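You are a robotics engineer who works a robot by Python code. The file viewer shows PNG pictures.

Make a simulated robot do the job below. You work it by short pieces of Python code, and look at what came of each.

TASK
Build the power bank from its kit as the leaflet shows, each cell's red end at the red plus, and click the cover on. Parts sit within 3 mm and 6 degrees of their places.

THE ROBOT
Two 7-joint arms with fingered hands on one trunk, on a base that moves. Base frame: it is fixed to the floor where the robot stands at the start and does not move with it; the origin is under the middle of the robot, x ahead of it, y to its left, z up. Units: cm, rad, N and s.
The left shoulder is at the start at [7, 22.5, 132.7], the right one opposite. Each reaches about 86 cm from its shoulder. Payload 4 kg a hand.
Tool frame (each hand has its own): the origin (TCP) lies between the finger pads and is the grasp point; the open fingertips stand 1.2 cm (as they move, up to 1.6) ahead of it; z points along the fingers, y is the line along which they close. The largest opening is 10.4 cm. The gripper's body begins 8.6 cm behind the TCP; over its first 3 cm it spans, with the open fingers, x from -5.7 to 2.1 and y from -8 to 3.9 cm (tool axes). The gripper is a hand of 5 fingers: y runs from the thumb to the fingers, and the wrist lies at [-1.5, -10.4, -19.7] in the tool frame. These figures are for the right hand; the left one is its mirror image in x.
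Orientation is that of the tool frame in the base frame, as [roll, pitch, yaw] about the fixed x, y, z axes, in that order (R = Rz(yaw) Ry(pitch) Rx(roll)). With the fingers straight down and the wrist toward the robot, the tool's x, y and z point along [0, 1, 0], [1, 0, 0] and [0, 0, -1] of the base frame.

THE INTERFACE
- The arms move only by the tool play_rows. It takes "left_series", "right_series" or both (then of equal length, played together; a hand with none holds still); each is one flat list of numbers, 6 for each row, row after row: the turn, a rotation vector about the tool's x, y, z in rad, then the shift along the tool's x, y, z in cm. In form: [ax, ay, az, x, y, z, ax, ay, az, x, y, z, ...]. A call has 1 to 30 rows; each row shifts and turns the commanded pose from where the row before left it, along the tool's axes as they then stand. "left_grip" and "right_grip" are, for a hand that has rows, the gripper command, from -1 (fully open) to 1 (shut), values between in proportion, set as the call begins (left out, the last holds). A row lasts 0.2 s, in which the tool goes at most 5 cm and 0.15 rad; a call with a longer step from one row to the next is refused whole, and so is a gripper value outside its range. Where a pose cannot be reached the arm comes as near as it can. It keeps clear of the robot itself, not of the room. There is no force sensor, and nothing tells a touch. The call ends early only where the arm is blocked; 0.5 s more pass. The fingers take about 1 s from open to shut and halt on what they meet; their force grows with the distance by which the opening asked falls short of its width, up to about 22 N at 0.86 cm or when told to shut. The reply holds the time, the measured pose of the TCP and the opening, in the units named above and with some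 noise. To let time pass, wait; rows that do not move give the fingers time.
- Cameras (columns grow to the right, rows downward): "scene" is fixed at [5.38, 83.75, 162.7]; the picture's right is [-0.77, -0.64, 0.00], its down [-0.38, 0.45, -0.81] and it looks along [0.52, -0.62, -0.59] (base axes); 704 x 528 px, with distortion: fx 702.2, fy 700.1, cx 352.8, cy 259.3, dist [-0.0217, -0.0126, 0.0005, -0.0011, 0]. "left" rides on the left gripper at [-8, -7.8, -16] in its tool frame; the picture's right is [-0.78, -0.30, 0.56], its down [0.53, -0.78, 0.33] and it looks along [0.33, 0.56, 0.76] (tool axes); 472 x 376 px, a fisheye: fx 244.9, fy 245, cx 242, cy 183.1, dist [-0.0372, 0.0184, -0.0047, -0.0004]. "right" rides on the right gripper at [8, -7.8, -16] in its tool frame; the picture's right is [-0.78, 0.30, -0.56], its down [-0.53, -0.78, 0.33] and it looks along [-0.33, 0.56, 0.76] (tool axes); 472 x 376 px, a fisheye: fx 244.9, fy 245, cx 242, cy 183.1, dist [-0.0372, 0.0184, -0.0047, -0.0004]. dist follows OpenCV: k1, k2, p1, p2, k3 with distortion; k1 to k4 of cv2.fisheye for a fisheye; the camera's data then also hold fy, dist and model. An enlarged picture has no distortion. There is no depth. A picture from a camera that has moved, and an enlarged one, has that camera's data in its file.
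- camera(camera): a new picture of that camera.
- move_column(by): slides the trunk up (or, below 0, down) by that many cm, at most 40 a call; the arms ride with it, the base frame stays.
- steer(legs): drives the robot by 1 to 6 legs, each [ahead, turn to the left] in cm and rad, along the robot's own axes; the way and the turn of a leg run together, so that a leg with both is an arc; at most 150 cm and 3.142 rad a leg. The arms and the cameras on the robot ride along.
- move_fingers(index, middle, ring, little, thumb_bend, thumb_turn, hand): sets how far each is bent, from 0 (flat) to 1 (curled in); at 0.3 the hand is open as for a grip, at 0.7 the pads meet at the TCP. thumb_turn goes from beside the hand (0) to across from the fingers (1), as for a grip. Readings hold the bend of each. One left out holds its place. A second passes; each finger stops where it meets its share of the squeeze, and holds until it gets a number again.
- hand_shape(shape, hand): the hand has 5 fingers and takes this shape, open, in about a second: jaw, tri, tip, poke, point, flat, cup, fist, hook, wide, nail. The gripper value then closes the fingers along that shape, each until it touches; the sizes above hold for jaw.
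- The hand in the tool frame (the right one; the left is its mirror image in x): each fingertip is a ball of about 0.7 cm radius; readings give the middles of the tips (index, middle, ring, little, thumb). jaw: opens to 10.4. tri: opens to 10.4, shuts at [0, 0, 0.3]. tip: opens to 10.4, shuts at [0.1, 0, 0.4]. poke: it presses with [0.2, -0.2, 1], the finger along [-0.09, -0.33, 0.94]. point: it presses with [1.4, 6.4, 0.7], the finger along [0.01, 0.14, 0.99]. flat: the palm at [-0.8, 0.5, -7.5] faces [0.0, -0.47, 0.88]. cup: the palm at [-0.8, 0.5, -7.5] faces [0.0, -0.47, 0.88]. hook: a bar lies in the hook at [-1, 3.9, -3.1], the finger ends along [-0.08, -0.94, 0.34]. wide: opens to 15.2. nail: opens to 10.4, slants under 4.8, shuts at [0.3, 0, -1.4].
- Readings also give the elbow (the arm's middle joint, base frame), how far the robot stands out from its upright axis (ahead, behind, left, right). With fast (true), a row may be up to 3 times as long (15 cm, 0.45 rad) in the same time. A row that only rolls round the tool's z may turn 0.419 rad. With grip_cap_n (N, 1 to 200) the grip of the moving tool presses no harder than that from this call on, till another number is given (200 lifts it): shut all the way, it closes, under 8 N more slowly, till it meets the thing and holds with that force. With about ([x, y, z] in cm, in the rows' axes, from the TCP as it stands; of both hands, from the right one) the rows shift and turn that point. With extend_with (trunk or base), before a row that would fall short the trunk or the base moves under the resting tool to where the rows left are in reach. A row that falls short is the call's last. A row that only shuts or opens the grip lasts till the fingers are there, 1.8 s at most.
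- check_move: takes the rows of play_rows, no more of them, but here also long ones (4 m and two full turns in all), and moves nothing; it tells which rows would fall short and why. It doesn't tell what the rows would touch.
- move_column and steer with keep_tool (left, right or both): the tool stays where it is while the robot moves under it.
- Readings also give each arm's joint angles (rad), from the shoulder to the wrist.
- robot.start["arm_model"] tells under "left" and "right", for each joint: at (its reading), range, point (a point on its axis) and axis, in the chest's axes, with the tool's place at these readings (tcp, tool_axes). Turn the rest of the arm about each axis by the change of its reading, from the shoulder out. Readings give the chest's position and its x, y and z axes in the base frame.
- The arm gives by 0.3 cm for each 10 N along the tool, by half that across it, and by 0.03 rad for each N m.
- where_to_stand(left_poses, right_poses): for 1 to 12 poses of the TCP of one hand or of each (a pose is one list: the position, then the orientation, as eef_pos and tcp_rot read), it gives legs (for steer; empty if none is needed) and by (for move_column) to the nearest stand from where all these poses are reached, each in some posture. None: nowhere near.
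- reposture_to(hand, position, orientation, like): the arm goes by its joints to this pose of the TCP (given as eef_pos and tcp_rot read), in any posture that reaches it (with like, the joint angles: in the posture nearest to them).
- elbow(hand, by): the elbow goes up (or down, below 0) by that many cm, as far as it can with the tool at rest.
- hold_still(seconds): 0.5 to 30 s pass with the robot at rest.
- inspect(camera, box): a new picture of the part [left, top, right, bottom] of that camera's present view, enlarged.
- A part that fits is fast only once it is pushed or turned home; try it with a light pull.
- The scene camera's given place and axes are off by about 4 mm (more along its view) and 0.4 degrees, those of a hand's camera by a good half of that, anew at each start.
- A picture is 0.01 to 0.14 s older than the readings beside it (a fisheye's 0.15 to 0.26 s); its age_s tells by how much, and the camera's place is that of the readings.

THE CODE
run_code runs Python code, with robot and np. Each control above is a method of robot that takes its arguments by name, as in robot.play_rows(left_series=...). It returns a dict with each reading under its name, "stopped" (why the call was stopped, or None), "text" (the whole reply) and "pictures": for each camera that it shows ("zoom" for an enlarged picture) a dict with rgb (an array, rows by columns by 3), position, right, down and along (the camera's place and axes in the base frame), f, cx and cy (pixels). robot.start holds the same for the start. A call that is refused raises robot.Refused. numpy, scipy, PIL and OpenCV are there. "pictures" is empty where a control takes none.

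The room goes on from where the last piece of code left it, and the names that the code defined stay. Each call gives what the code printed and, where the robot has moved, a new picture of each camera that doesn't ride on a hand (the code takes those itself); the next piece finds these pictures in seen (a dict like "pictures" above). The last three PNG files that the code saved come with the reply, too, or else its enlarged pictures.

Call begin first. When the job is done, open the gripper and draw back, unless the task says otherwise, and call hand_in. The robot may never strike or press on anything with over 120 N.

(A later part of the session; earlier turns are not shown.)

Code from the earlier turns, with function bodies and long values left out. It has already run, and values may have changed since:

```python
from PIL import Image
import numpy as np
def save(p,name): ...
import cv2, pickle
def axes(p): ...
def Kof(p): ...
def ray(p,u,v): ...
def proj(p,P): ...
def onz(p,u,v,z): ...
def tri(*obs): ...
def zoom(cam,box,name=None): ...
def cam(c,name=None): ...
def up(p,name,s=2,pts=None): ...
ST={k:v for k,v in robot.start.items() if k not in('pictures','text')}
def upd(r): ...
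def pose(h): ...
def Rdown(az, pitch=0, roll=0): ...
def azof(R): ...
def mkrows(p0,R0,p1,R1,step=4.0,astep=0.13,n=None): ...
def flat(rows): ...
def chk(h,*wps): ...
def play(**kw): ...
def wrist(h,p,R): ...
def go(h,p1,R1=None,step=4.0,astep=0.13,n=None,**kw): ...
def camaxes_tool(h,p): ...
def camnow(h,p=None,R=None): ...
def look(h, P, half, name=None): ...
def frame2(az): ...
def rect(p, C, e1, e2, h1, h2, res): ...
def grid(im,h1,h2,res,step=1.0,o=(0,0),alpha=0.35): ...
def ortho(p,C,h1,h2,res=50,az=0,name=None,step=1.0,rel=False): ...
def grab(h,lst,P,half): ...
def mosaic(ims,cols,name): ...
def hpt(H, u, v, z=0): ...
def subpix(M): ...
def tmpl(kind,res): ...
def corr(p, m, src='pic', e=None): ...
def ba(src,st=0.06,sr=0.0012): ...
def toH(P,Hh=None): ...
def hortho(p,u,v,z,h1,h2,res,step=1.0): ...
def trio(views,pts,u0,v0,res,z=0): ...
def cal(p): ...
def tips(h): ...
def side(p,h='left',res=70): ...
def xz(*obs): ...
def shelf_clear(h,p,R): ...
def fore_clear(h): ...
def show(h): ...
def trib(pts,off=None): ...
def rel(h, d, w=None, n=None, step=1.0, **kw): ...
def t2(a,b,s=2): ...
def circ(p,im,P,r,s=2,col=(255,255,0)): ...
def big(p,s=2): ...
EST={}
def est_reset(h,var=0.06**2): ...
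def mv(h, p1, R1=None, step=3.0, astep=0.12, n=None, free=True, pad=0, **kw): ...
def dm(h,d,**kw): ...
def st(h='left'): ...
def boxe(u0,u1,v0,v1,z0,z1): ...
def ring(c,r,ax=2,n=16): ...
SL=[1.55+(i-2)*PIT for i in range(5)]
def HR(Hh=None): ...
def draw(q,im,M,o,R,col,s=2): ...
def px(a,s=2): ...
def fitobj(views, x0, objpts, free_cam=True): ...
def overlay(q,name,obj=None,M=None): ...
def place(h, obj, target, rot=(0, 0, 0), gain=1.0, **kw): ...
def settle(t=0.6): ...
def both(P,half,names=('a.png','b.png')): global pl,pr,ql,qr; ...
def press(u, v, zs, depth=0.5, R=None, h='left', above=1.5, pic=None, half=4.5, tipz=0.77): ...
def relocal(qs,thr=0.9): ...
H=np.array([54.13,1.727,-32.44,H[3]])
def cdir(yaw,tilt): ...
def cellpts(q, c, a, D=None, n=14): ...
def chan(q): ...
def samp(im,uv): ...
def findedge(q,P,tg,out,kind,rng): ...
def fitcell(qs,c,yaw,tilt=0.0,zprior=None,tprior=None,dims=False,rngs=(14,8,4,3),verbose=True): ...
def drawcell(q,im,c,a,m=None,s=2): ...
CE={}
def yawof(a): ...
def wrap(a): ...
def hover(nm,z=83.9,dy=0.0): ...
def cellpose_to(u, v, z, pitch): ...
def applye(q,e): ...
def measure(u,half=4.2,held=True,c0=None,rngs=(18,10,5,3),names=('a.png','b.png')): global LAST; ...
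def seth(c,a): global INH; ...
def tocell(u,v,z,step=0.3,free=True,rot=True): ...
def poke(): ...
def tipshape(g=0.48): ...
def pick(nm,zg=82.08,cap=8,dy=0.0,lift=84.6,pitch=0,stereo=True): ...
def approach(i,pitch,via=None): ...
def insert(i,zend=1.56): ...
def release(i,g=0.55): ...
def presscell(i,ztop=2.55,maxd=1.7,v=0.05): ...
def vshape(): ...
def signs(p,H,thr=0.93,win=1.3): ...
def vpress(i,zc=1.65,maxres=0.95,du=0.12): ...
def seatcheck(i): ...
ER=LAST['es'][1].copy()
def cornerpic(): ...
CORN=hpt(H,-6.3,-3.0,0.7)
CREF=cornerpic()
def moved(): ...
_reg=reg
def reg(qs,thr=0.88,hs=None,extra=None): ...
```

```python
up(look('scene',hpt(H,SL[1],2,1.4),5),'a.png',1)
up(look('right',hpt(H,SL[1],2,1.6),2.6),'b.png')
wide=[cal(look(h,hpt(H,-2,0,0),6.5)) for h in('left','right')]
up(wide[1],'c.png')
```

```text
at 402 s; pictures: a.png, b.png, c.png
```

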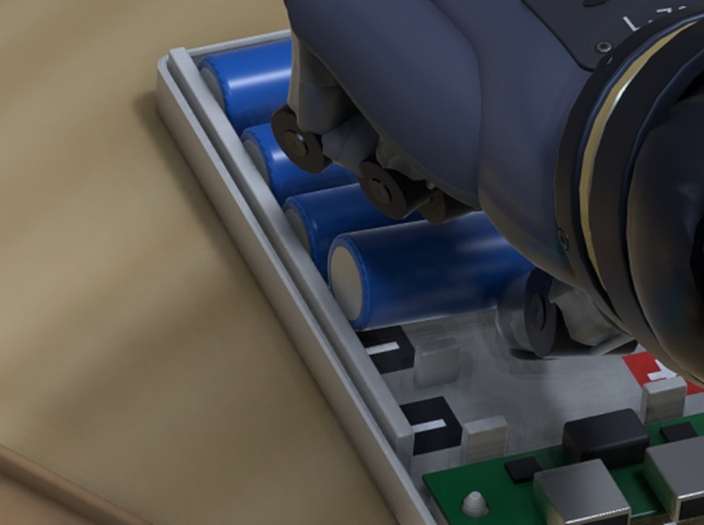

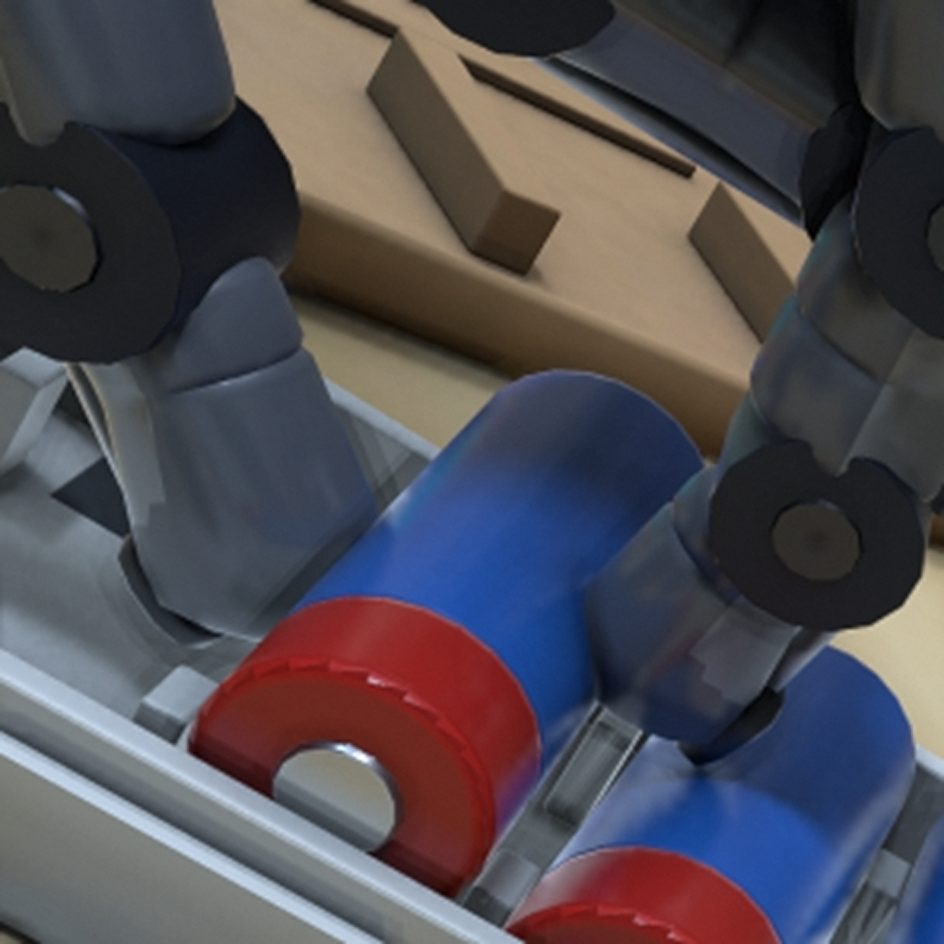

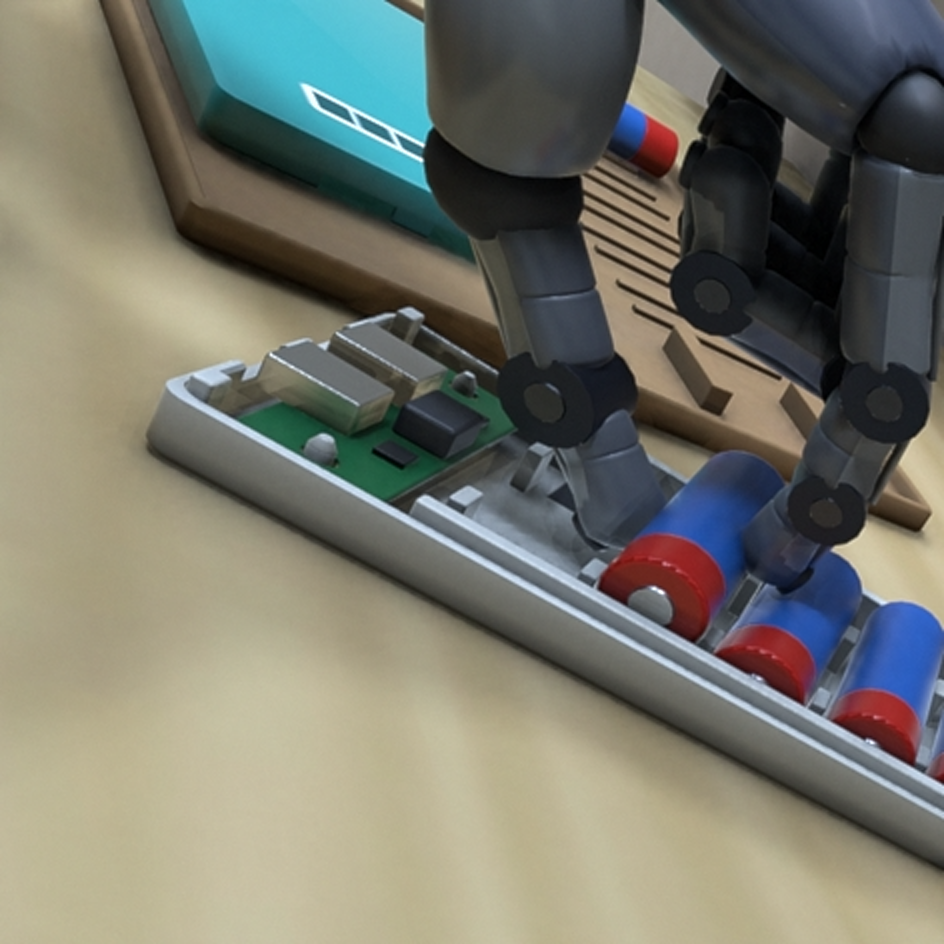

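```python
reg=_reg
r=play(left_series=[0]*12,left_grip=0.58); settle(0.5); st()
dm('left',[0,0,0.6],step=0.3)
dm('left',[0,0,2.2],step=0.6); st()
c,a=measure(SL[1],c0=hpt(H,SL[1],0.05,1.62),rngs=(20,12,8,5,3)); seatcheck(2); seatcheck(3)
up(look('scene',hpt(H,SL[1],2,1.4),5),'c.png',1)
```

```text
est [51.27   3.521 82.418] az -32.18 res [-0.01  -0.091  0.072] rot [2.76, 0.002, 1.007] w 2.19 idx [-0.1   1.53  0.23] th [-0.09 -1.83  0.25]
est [51.289  3.498 85.154] az -32.22 res [ 0.13  -0.097 -0.149] rot [2.76, 0.004, 1.006] w 2.03 idx [0.04 1.79 0.4 ] th [-0.02 -1.85  0.32]
signs [[(0, 1), (0, -1)], [(0, -1)]] dH [ 0.038  0.014 -0.251] cost 0.9
cell in H [-0.62   0.05   1.641] yaw -1.38 red end up -3.65 n [14, 42]
seated 2 [ 0.023  0.017 -0.015] [13, 37]
seated 3 [-0.001  0.004 -0.006] [21, 40]
at 412 s; pictures: scene, a.png, b.png, c.png
```

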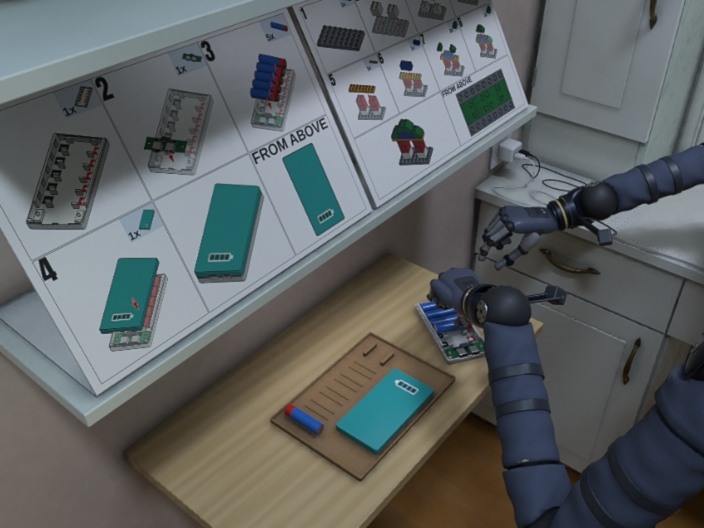

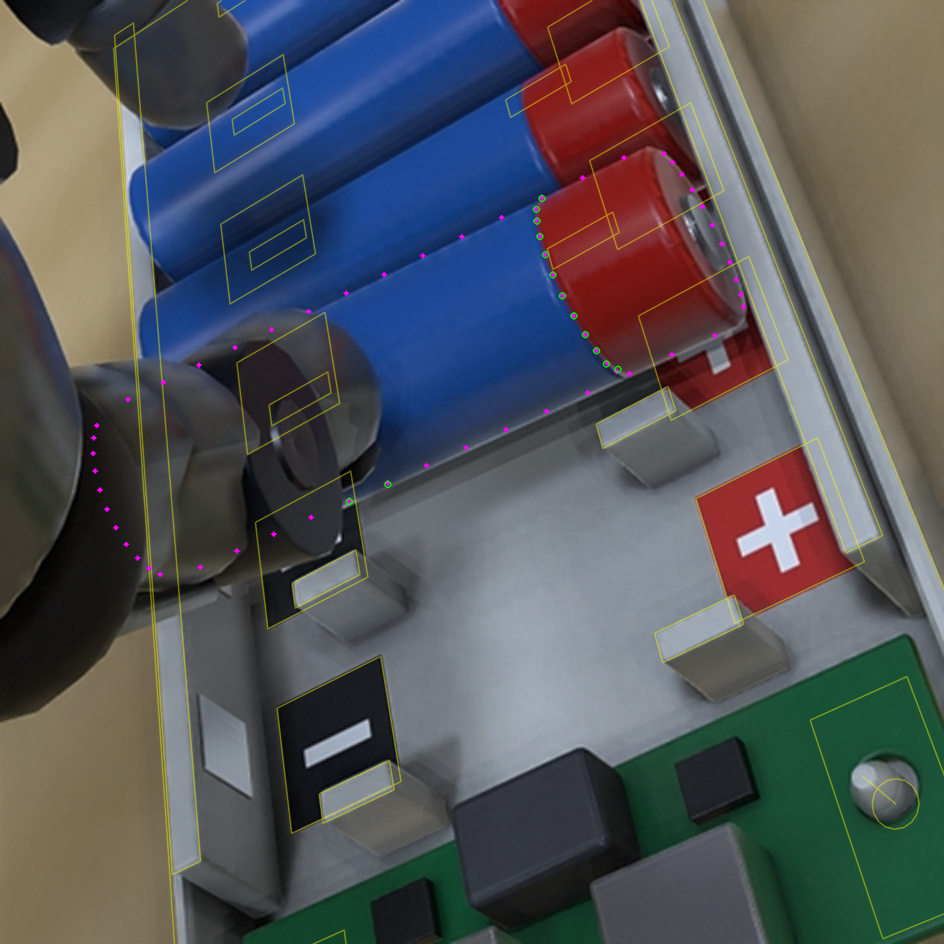

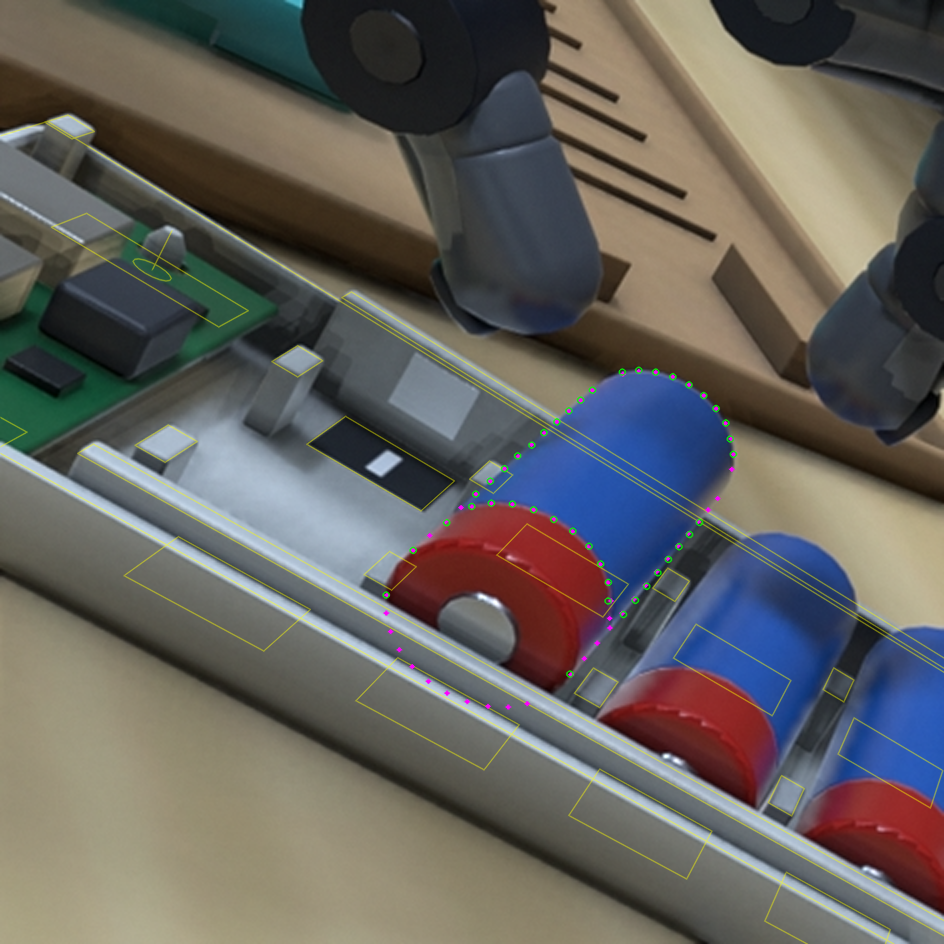

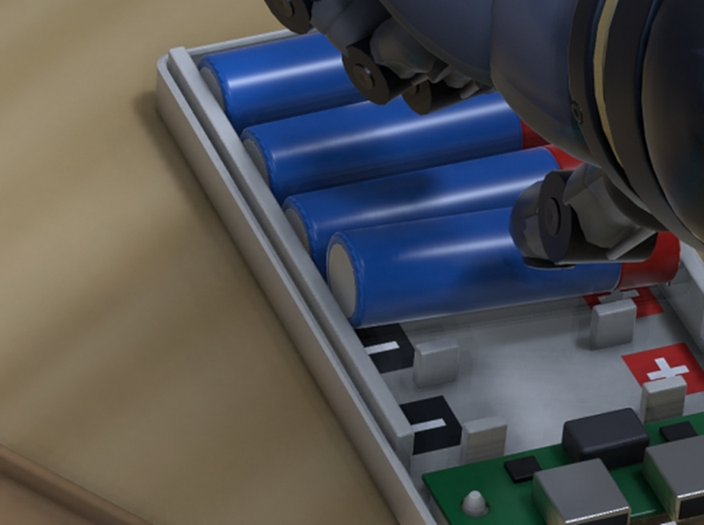

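```python
def vpress(i,zc=1.65,maxres=0.95,du=0.12,v=0.05,zmin=-0.35):
    R=Rdown(H[2]); f=np.array(ST['left_fingertips']); mid=(f[0]+f[4])/2
    def tgt(z): return hpt(H,SL[i]+du,v,z+1.45)-R@mid
    mv('left',tgt(zc+1.2),R,step=1.0,pad=2); mv('left',tgt(zc+0.3),R,step=0.3,pad=1)
    for z in np.arange(zc-0.3,zmin,-0.25):
        r=mv('left',tgt(z),R,step=0.25,free=False,pad=1)
        T=tips('left'); res=toH(pose('left')[0])-toH(tgt(z)); a,b=toH(T[0]),toH(T[4])
        print('  z %.2f'%z,'res',res,'idx',a,'th',b)
        if r.get('stopped') or res[2]>maxres: break
        if (a[2]+b[2])/2<2.25 and res[2]>0.55: break
    settle(0.5)
    mv('left',tgt(zc+1.5),R,step=0.5,pad=1)
vshape(); vpress(1,1.72,v=0.9,zmin=1.0)
c,a=measure(SL[1],c0=hpt(H,SL[1],0.05,1.55),rngs=(16,10,5,3)); print(H)
```

```text
est [51.289  3.498 85.154] az -32.22 res [ 0.13  -0.097 -0.149] rot [2.76, 0.002, 1.007] w 0.08 idx [-0.05  0.84  0.41] th [ 0.03 -0.92  0.31]
  z 1.42 res [0.057 0.001 0.037] idx [0.393 0.859 2.857] th [-1.367  0.941  2.956]
  z 1.17 res [ 0.097 -0.045  0.007] idx [0.074 0.634 2.638] th [-1.236  0.836  2.705]
signs [[(0, 1), (0, -1)], [(0, -1)]] dH [ 0.059  0.032 -0.047] cost 0.7
cell in H [-0.645  0.092  1.548] yaw 2.92 red end up -3.98 n [30, 42]
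[ 51.938   3.024 -32.497  80.243]
at 428 s; pictures: scene, a.png, b.png
```

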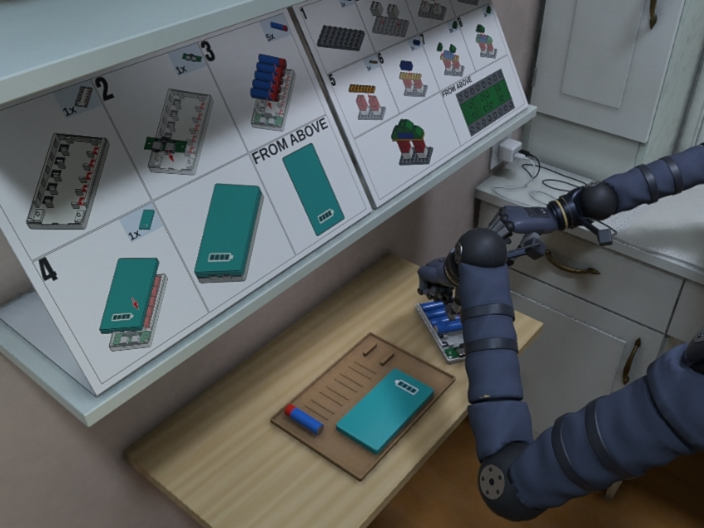

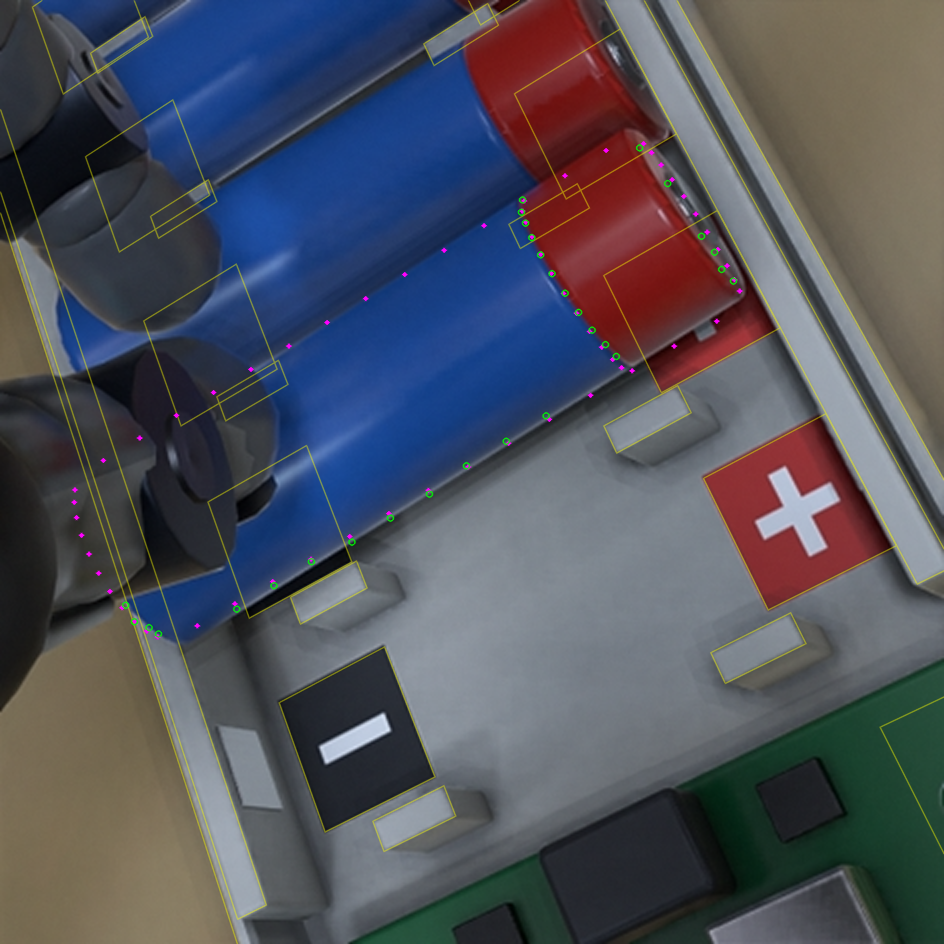

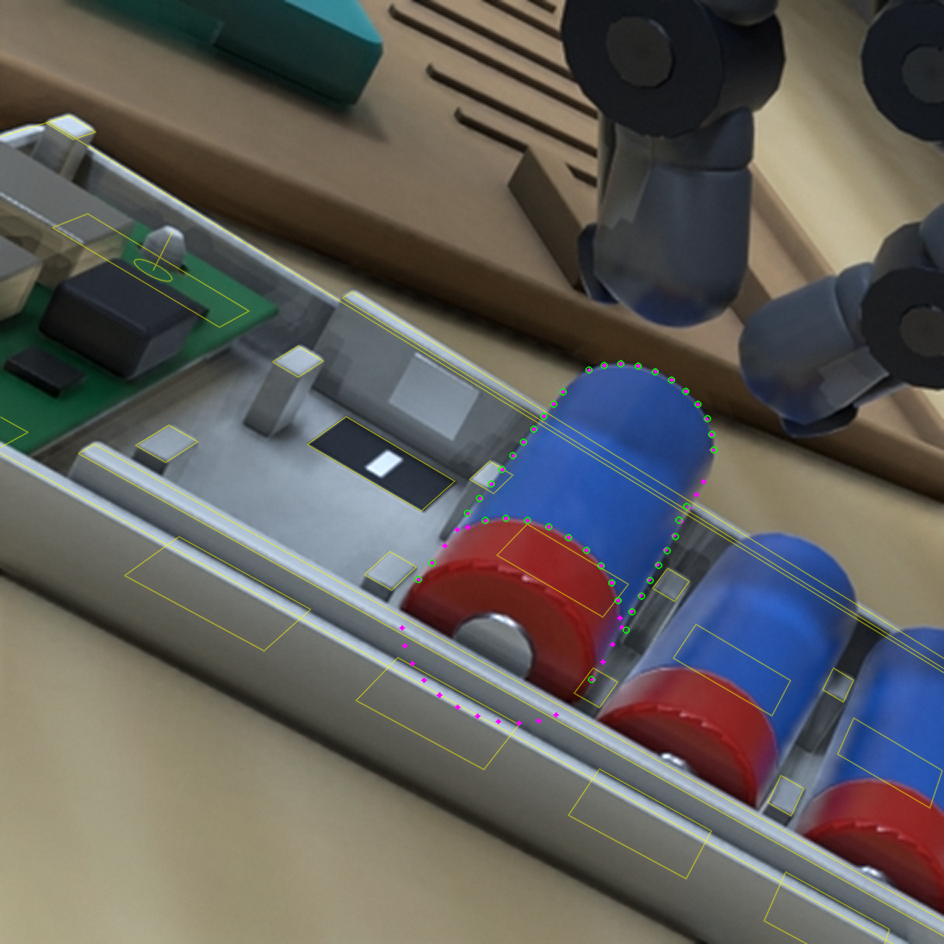

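```python
vpress(1,1.6,v=0.8,maxres=0.8,du=0.1)
c,a=measure(SL[1],c0=hpt(H,SL[1],0.05,1.0),rngs=(20,16,10,5,3)); print(H)
```

```text
z 1.30 res [-0.051  0.031  0.142] idx [0.177 0.832 2.89 ] th [-1.403  0.833  2.892]
  z 1.05 res [-0.093  0.171  0.132] idx [0.136 0.972 2.63 ] th [-1.554  0.993  2.561]
  z 0.80 res [-0.122  0.069  0.292] idx [0.286 0.79  2.511] th [-1.455  0.91   2.642]
  z 0.55 res [-0.02   0.039  0.382] idx [0.425 0.799 2.185] th [-1.295  1.     2.448]
  z 0.30 res [0.098 0.15  0.522] idx [0.525 0.82  2.247] th [-1.295  1.001  2.346]
  z 0.05 res [0.035 0.027 0.632] idx [0.463 0.697 2.111] th [-1.358  0.876  2.202]
signs [[(0, 1), (0, -1), (4, -1)], [(0, -1)]] dH [ 0.111 -0.056 -0.131] cost 44.7
cell in H [-0.578  0.051  1.199] yaw 3.32 red end up 5.27 n [33, 42]
[ 52.048   2.968 -32.629  80.243]
at 442 s; pictures: scene, a.png, b.png
```

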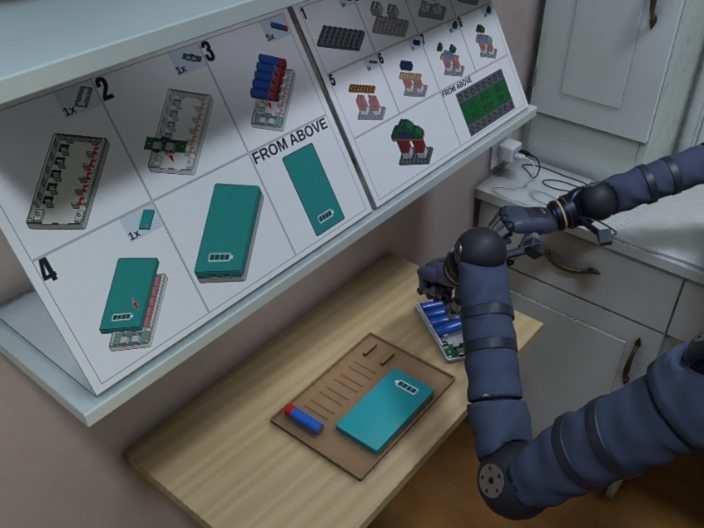

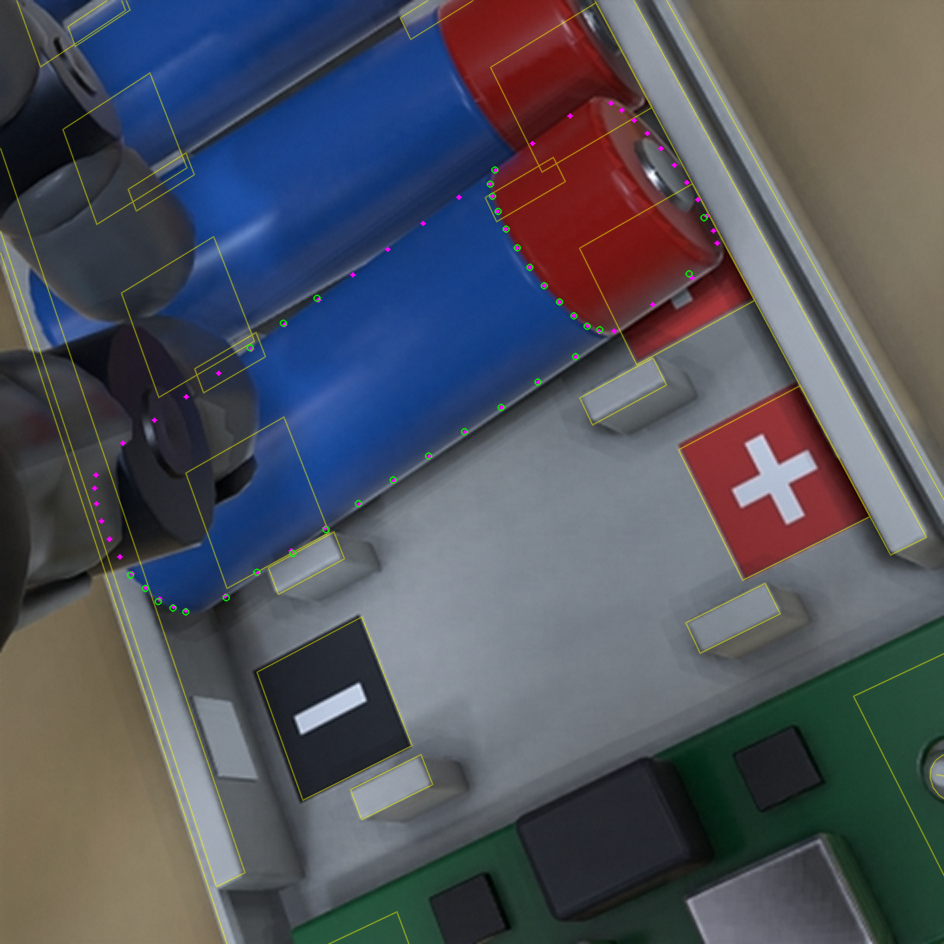

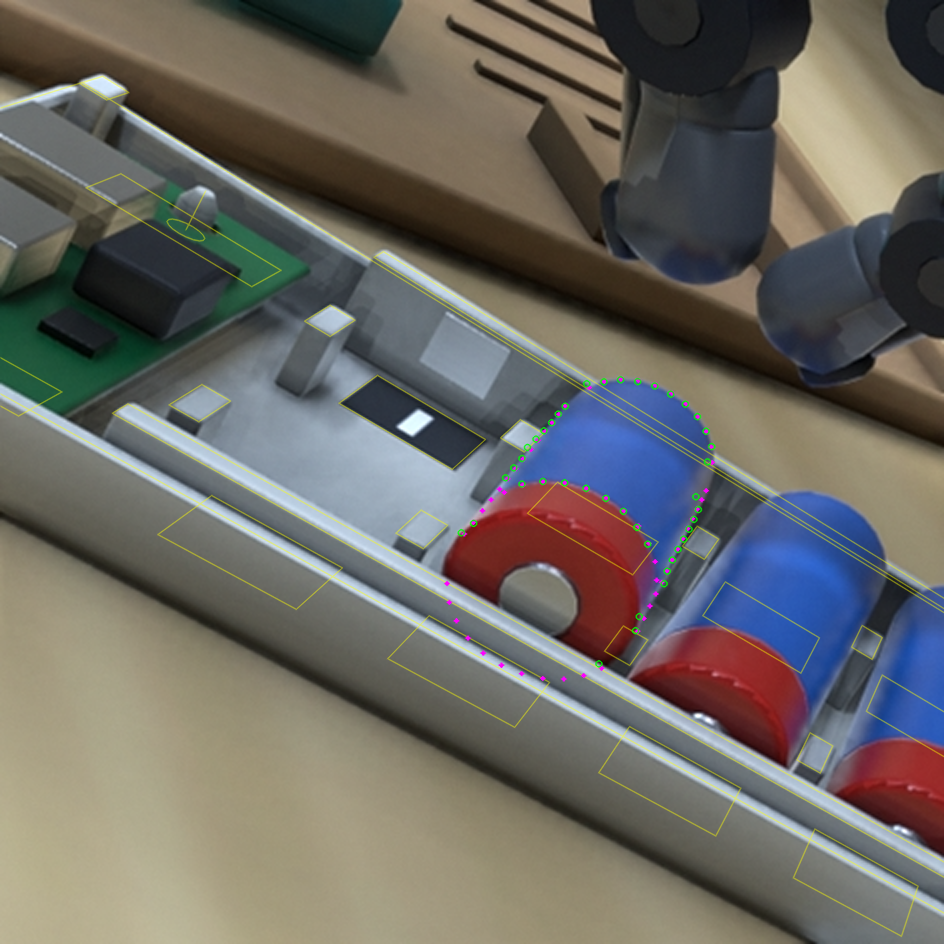

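```python
FREE=[0]
_signs=signs
def signs(p,H,thr=0.93,win=1.3): return [s for s in _signs(p,H,thr,win) if s[0] in FREE]
H=np.array([51.96,3.0,-32.5,H[3]])
c,a=measure(SL[1],c0=LAST['c'],rngs=(20,10,5,3),names=())
vpress(1,1.36,v=-1.0,maxres=0.8,du=0.0)
c,a=measure(SL[1],c0=hpt(H,SL[1],0.05,0.95),rngs=(20,16,10,5,3)); print(H); seatcheck(2); seatcheck(3)
```

```text
signs [[(0, 1), (0, -1)], [(0, -1)]] dH [ 0.044 -0.064  0.005] cost 0.6
cell in H [-0.6    0.061  1.179] yaw 3.01 red end up 5.36 n [34, 42]
  z 1.06 res [0.104 0.071 0.107] idx [ 0.247 -0.984  2.59 ] th [-1.363 -0.875  2.643]
  z 0.81 res [ 0.135 -0.051  0.157] idx [ 0.279 -1.108  2.392] th [-1.412 -1.066  2.491]
  z 0.56 res [ 0.03  -0.035  0.447] idx [ 0.303 -1.18   2.4  ] th [-1.537 -0.919  2.413]
  z 0.31 res [ 0.031 -0.13   0.317] idx [ 0.155 -1.235  1.991] th [-1.527 -1.084  2.212]
  z 0.06 res [ 0.105 -0.023  0.467] idx [ 0.329 -1.118  1.921] th [-1.512 -0.997  2.081]
  z -0.19 res [ 0.108 -0.045  0.727] idx [ 0.334 -1.14   1.937] th [-1.508 -1.021  2.085]
signs [[(0, 1), (0, -1)], [(0, -1)]] dH [-0.019 -0.004 -0.06 ] cost 1.2
cell in H [-0.669  0.049  0.892] yaw 1.44 red end up -0.00 n [31, 35]
[ 51.985   2.931 -32.555  80.243]
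seated 2 [ 0.016  0.012 -0.004] [23, 41]
seated 3 [ 0.007 -0.     0.008] [14, 40]
at 453 s; pictures: scene, a.png, b.png
```

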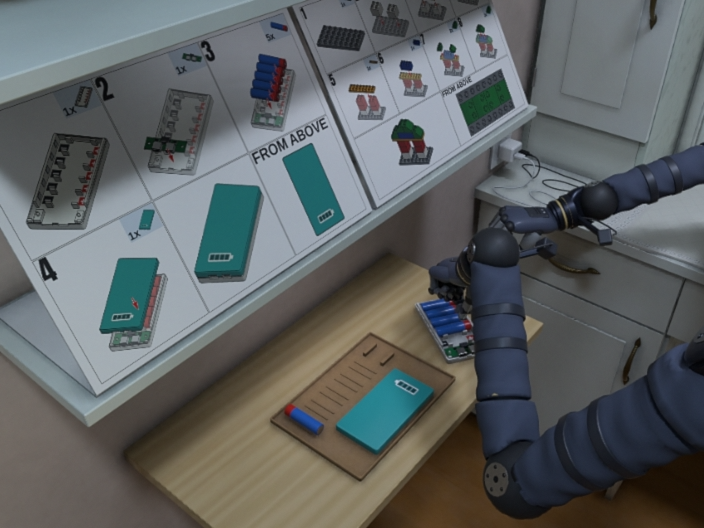

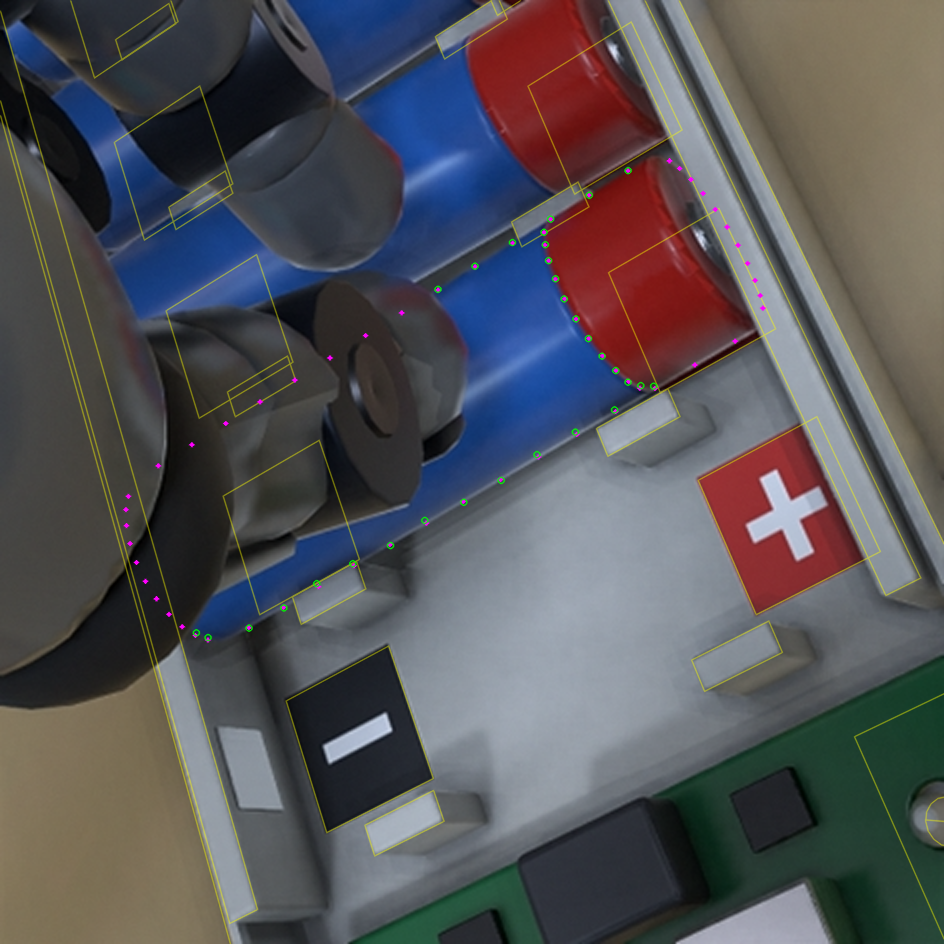

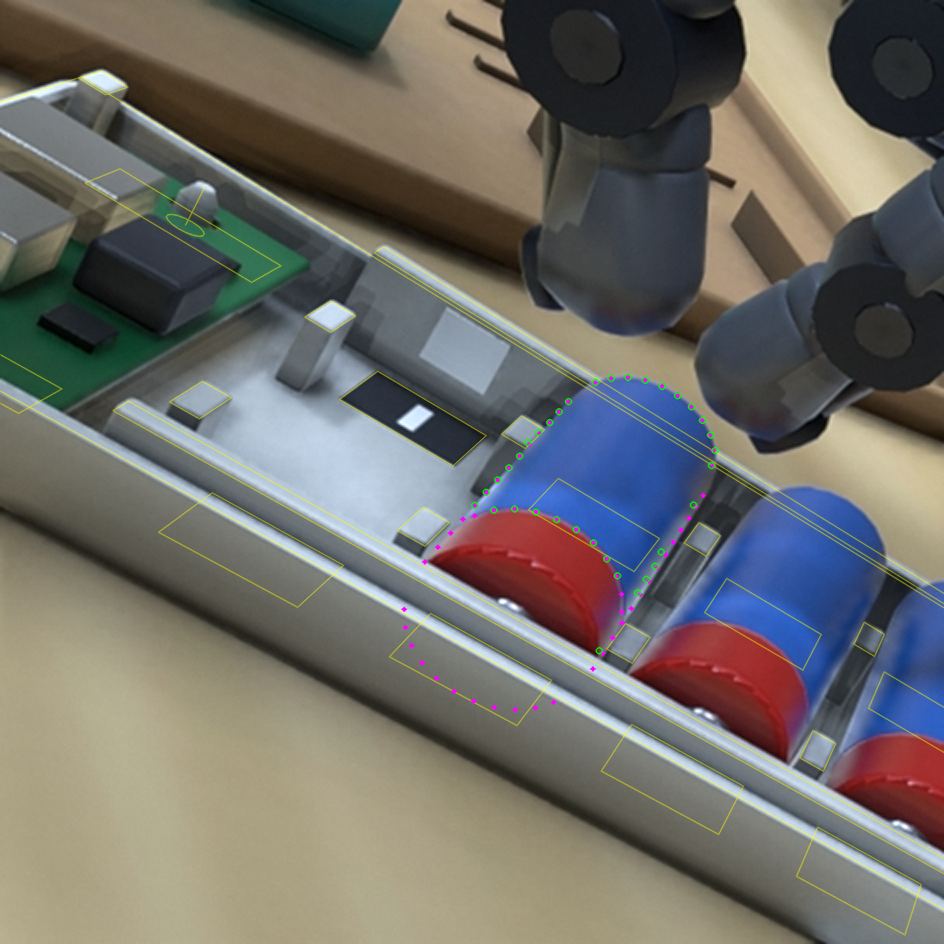

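```python
ER=LAST['es'][1].copy(); CORN=hpt(H,-6.3,-3.0,0.7); CREF=cornerpic()
mv('left',EST['left']['p']+[0,0,0.9],step=1); play(left_series=[0]*6,left_grip=0.5)
for P,az,pi in(([53,20,85],10,0),([55,32,84.8],50,-3),([57.1,34.7,84.2],92,-5)):
    r=mv('left',P,Rdown(az,pi),step=3); show('left')
    if r.get('stopped') or fore_clear('left')<1: break
else:
    settle(); c,a=CE['C1']; q=cal(look('left',c,5.0)); c,a,M=fitcell([q],c,yawof(a),zprior=(81.3,0.005),tprior=(0,0.1),rngs=(25,14,8,4,3))
    im=big(q); drawcell(q,im,c,a,M[0]); Image.fromarray(im).save('a.png')
```

```text
left [52.89 20.03 84.96] az 10.27 z [-0.002 -0.    -1.   ] w 2.64 elbow [20.63, 33.63, 87.83] q [0.398, 0.375, -0.38, 2.03, 0.152, -1.709, 0.628] clr 7.0 9.5 t 455.8
left [55.14 32.02 84.76] az 50.22 z [ 0.04   0.038 -0.998] w 2.65 elbow [21.45, 33.68, 88.29] q [0.422, 0.368, -0.25, 1.873, -0.162, -1.84, 0.981] clr 4.2 7.0 t 457.5
left [57.19 34.59 84.17] az 91.79 z [-0.007  0.085 -0.996] w 2.65 elbow [27.85, 24.59, 90.05] q [0.627, 0.077, -0.091, 1.443, -0.689, -2.011, 1.307] clr 3.0 4.4 t 459.2
cell [57.002 34.785 81.301] yaw 1.47 tilt 0.08 [] n [38] med px 0.20
at 460 s; pictures: scene, a.png
```

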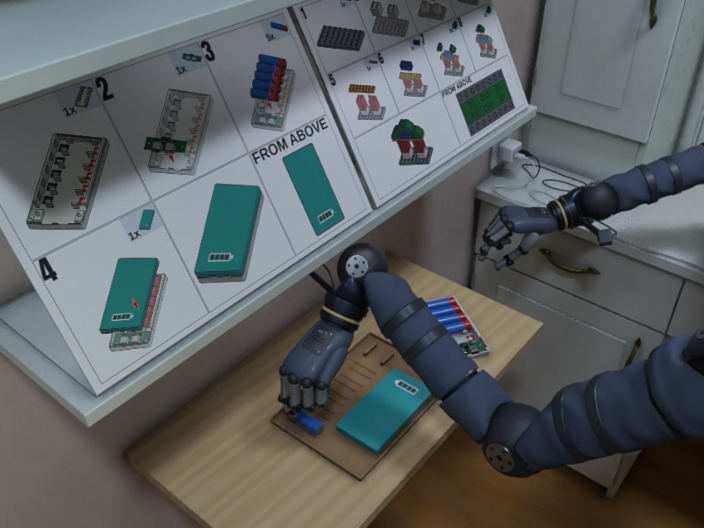

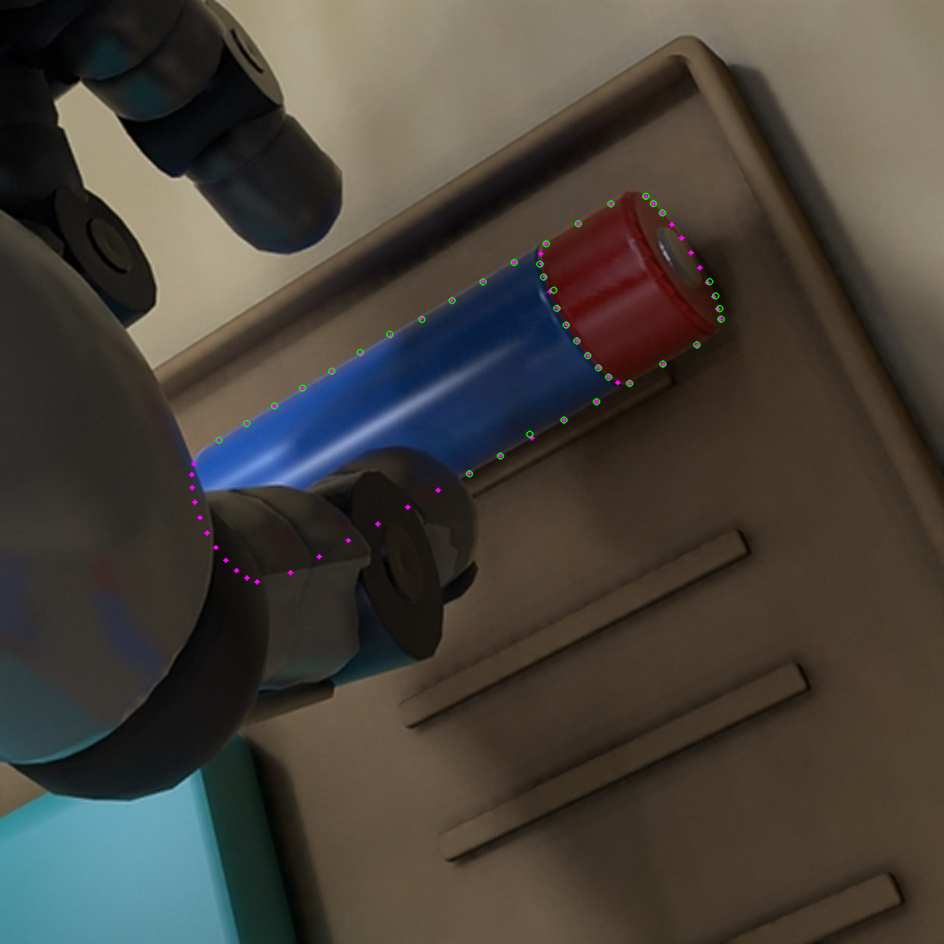

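```python
REFL=applye(LAST['wide'][0],LAST['es'][0]); HREF=H.copy()
LM=[(-4.72,-3.38,0.63),(-5.18,-1.55,0.77),(-7.19,-3.39,1.22),(-5.83,-1.77,1.32),(-5.79,-2.79,0.85),(-4.0,-1.8,0.855),(-5.83,-0.45,1.32)]
def landmarks(q,ref=None,Href=None,lm=None,thr=0.8,hw=0.45):
    ref=ref or REFL; Href=HREF if Href is None else Href; out=[]; res=60
    for X in (lm or LM):
        e1,e2=frame2(Href[2]); T=rect(ref,hpt(Href,*X),e1,e2,hw,hw,res)
        e1,e2=frame2(H[2]); C=hpt(H,*X); im=rect(q,C,e1,e2,hw+0.5,hw+0.5,res)
        if (T.sum(2)==0).any() or (im.sum(2)==0).mean()>0.1: continue
        x,y,s=subpix(cv2.matchTemplate(im,T,cv2.TM_CCOEFF_NORMED))
        if s>thr:
            P=C+(x/res-0.5)*e1+(0.5-y/res)*e2; out.append((X,(proj(q,P)[0]+.5)*2-.5))
    return out
def reg(qs,thr=0.88,hs=None,extra=None):
    d,s=moved(); ex=landmarks(qs[0]); print('housing shift in right view (cm)',d,'score %.2f'%s,'landmarks',len(ex))
    e=_reg(qs[:1],0.93,(1e-4,1e-4,1e-3),[ex])
    return [e[0],ER]
CE['C1']=(np.array([57.03,34.77,81.3]),cdir(np.radians(1.6),0))
pick('C1',zg=81.9,cap=7,pitch=-5,lift=84.5,stereo=False)
assert ST['left_width']>0.8
INH=(np.array([0.0,-0.05,0.66]),np.array([-1,0.0,0.0]))
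c,a=approach(0,-8,via=[([54,28,85.0],Rdown(45,-5)),([51,14,85.2],Rdown(0,-8))]); seatcheck(1); seatcheck(2)
```

```text
est [57.031 34.716 81.932] az 91.48 res [-0.091 -0.009  0.102] rot [3.051, 0.003, -3.119] w 2.65 idx [0.03 2.   0.5 ] th [-0.09 -2.1   0.39]
est [57.031 34.716 81.932] az 91.48 res [-0.091 -0.009  0.102] rot [3.051, 0.003, -3.119] w 1.62 idx [-0.08  1.4   0.39] th [-0.04 -1.42  0.35]
est [57.058 34.703 84.518] az 91.65 res [-0.011 -0.059  0.07 ] rot [3.057, -0.004, -3.11] w 1.51 idx [-0.08  1.4   0.39] th [-0.08 -1.38  0.27]
cell [57.145 34.743 83.91 ] yaw 1.80 tilt 0.37 [] n [24] med px 0.06
in hand (array([-0.089, -0.015,  0.609]), array([-1.   ,  0.003, -0.007]))
left [49.45  4.47 84.98] az -32.54 z [ 0.114 -0.08  -0.99 ] w 1.49 elbow [19.72, 30.07, 86.32] q [0.353, 0.26, -0.531, 2.072, 0.367, -1.424, 0.154] clr 10.5 12.8 t 472.6
est [49.592  4.505 83.469] az -32.51 res [ 0.089 -0.085 -0.074] rot [2.998, 0.0, 1.004] w 1.49 idx [-0.08  1.4   0.39] th [-0.08 -1.38  0.27]
housing shift in right view (cm) [-0.009 -0.013] score 0.94 landmarks 6
signs [[(0, 1)]] dH [-0.  0. -0.] cost 7.0
cell in H [-2.628 -0.128  2.517] yaw 0.43 red end up 0.15 n [14, 46]
in hand (array([-0.167,  0.133,  0.735]), array([-1.   ,  0.007, -0.002]))
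seated 1 [ 0.011  0.026 -0.022] [8, 25]
seated 2 [-0.002  0.01   0.   ] [23, 37]
at 474 s; pictures: scene, a.png, b.png
```

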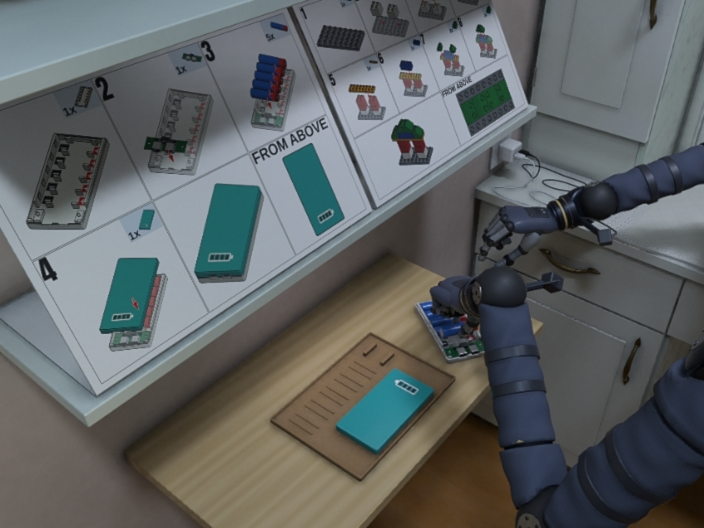

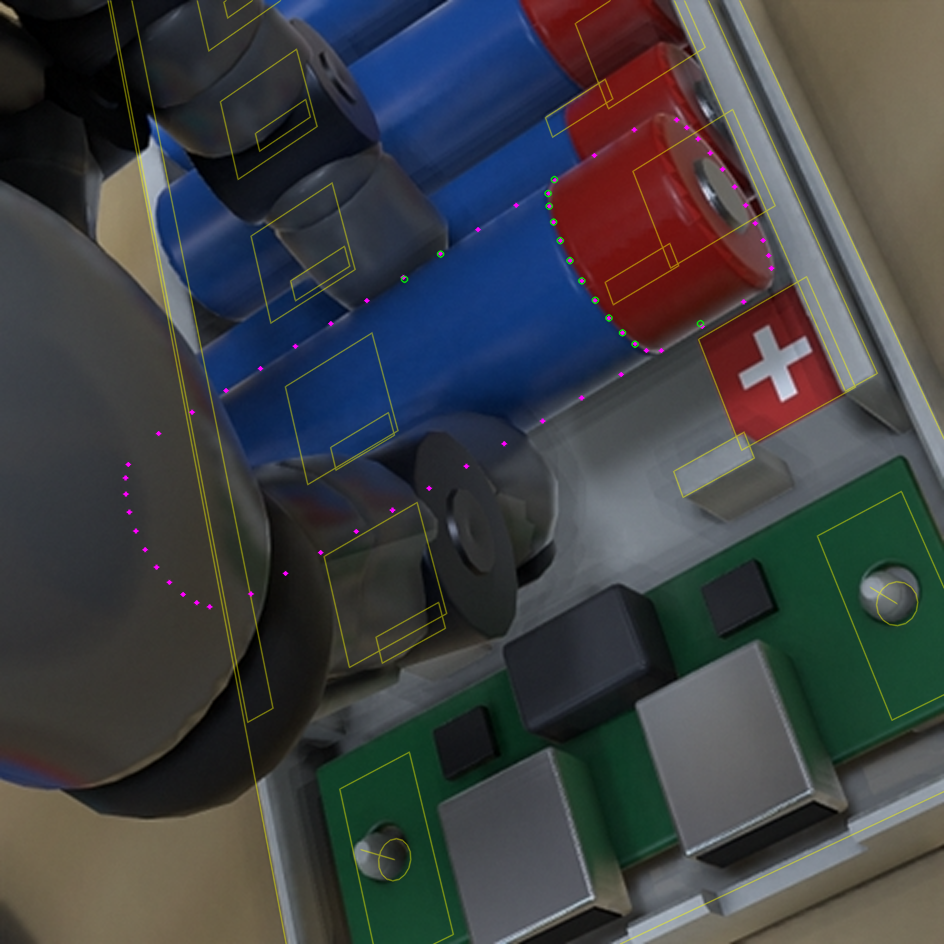

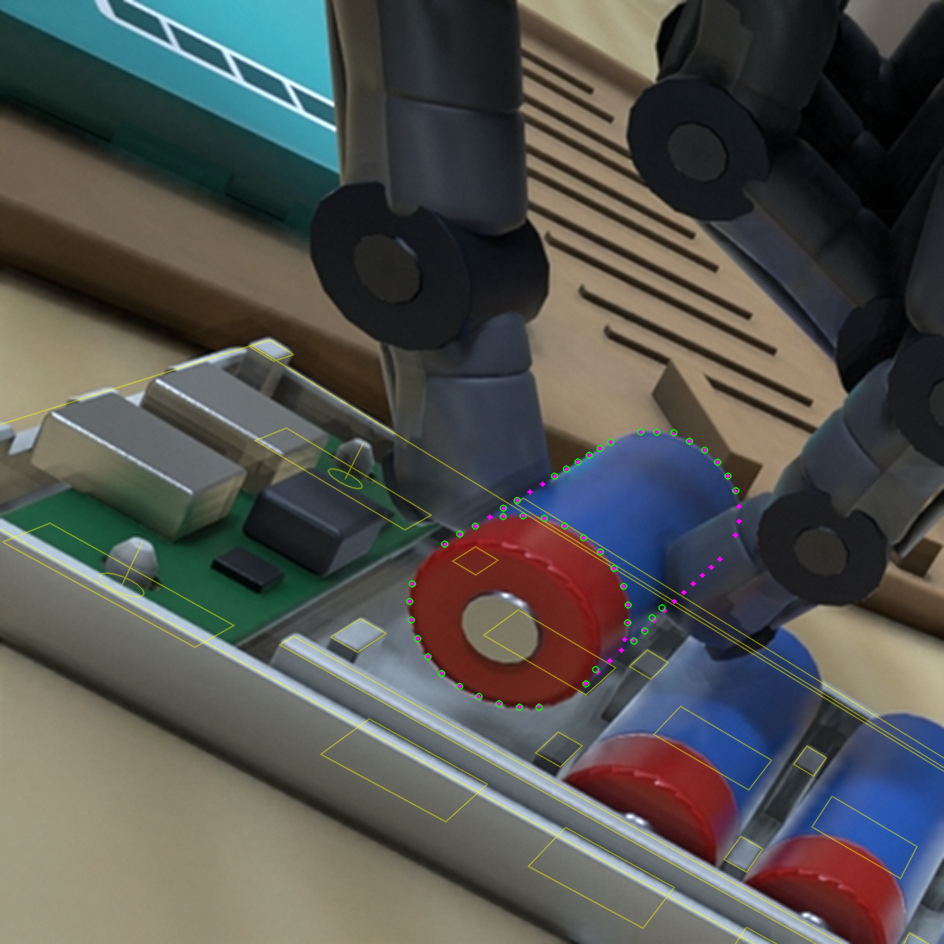

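```python
i=0; ok=False
tocell(SL[i],0.03,2.3,rot=False)
for k in range(3):
    c,a=measure(SL[i],rngs=(14,10,5,3),names=()); seth(c,a); ch=toH(c)
    if abs(ch[1]-0.03)<0.04 and abs(ch[0]-SL[i])<0.07: ok=True;break
    tocell(SL[i],0.03,2.25,rot=False)
if ok:
    tocell(SL[i],0.03,1.95,rot=False,step=0.12)
    c,a=measure(SL[i],rngs=(14,8,5,3)); seth(c,a)
```

```text
est [49.467  4.773 83.252] az -32.51 res [ 0.173 -0.063 -0.042] rot [2.998, 0.0, 1.004] w 1.49 idx [-0.08  1.4   0.39] th [-0.08 -1.38  0.27]
housing shift in right view (cm) [-0.009 -0.013] score 0.95 landmarks 5
signs [[]] dH [ 0.  0. -0.] cost 5.2
cell in H [-2.91   0.052  2.335] yaw 0.41 red end up 0.18 n [15, 44]
in hand (array([-0.146,  0.106,  0.696]), array([-1.   ,  0.007, -0.002]))
est [49.482  4.737 82.868] az -32.51 res [0.128 0.023 0.002] rot [3.0, 0.0, 1.004] w 1.49 idx [-0.08  1.4   0.39] th [-0.08 -1.38  0.27]
housing shift in right view (cm) [-0.02 -0.02] score 0.93 landmarks 4
signs [[]] dH [-0.  0. -0.] cost 11.5
cell in H [-2.939 -0.024  1.946] yaw 0.32 red end up 0.38 n [12, 41]
in hand (array([-0.2  ,  0.045,  0.692]), array([-1.   ,  0.006, -0.006]))
at 478 s; pictures: scene, a.png, b.png
```

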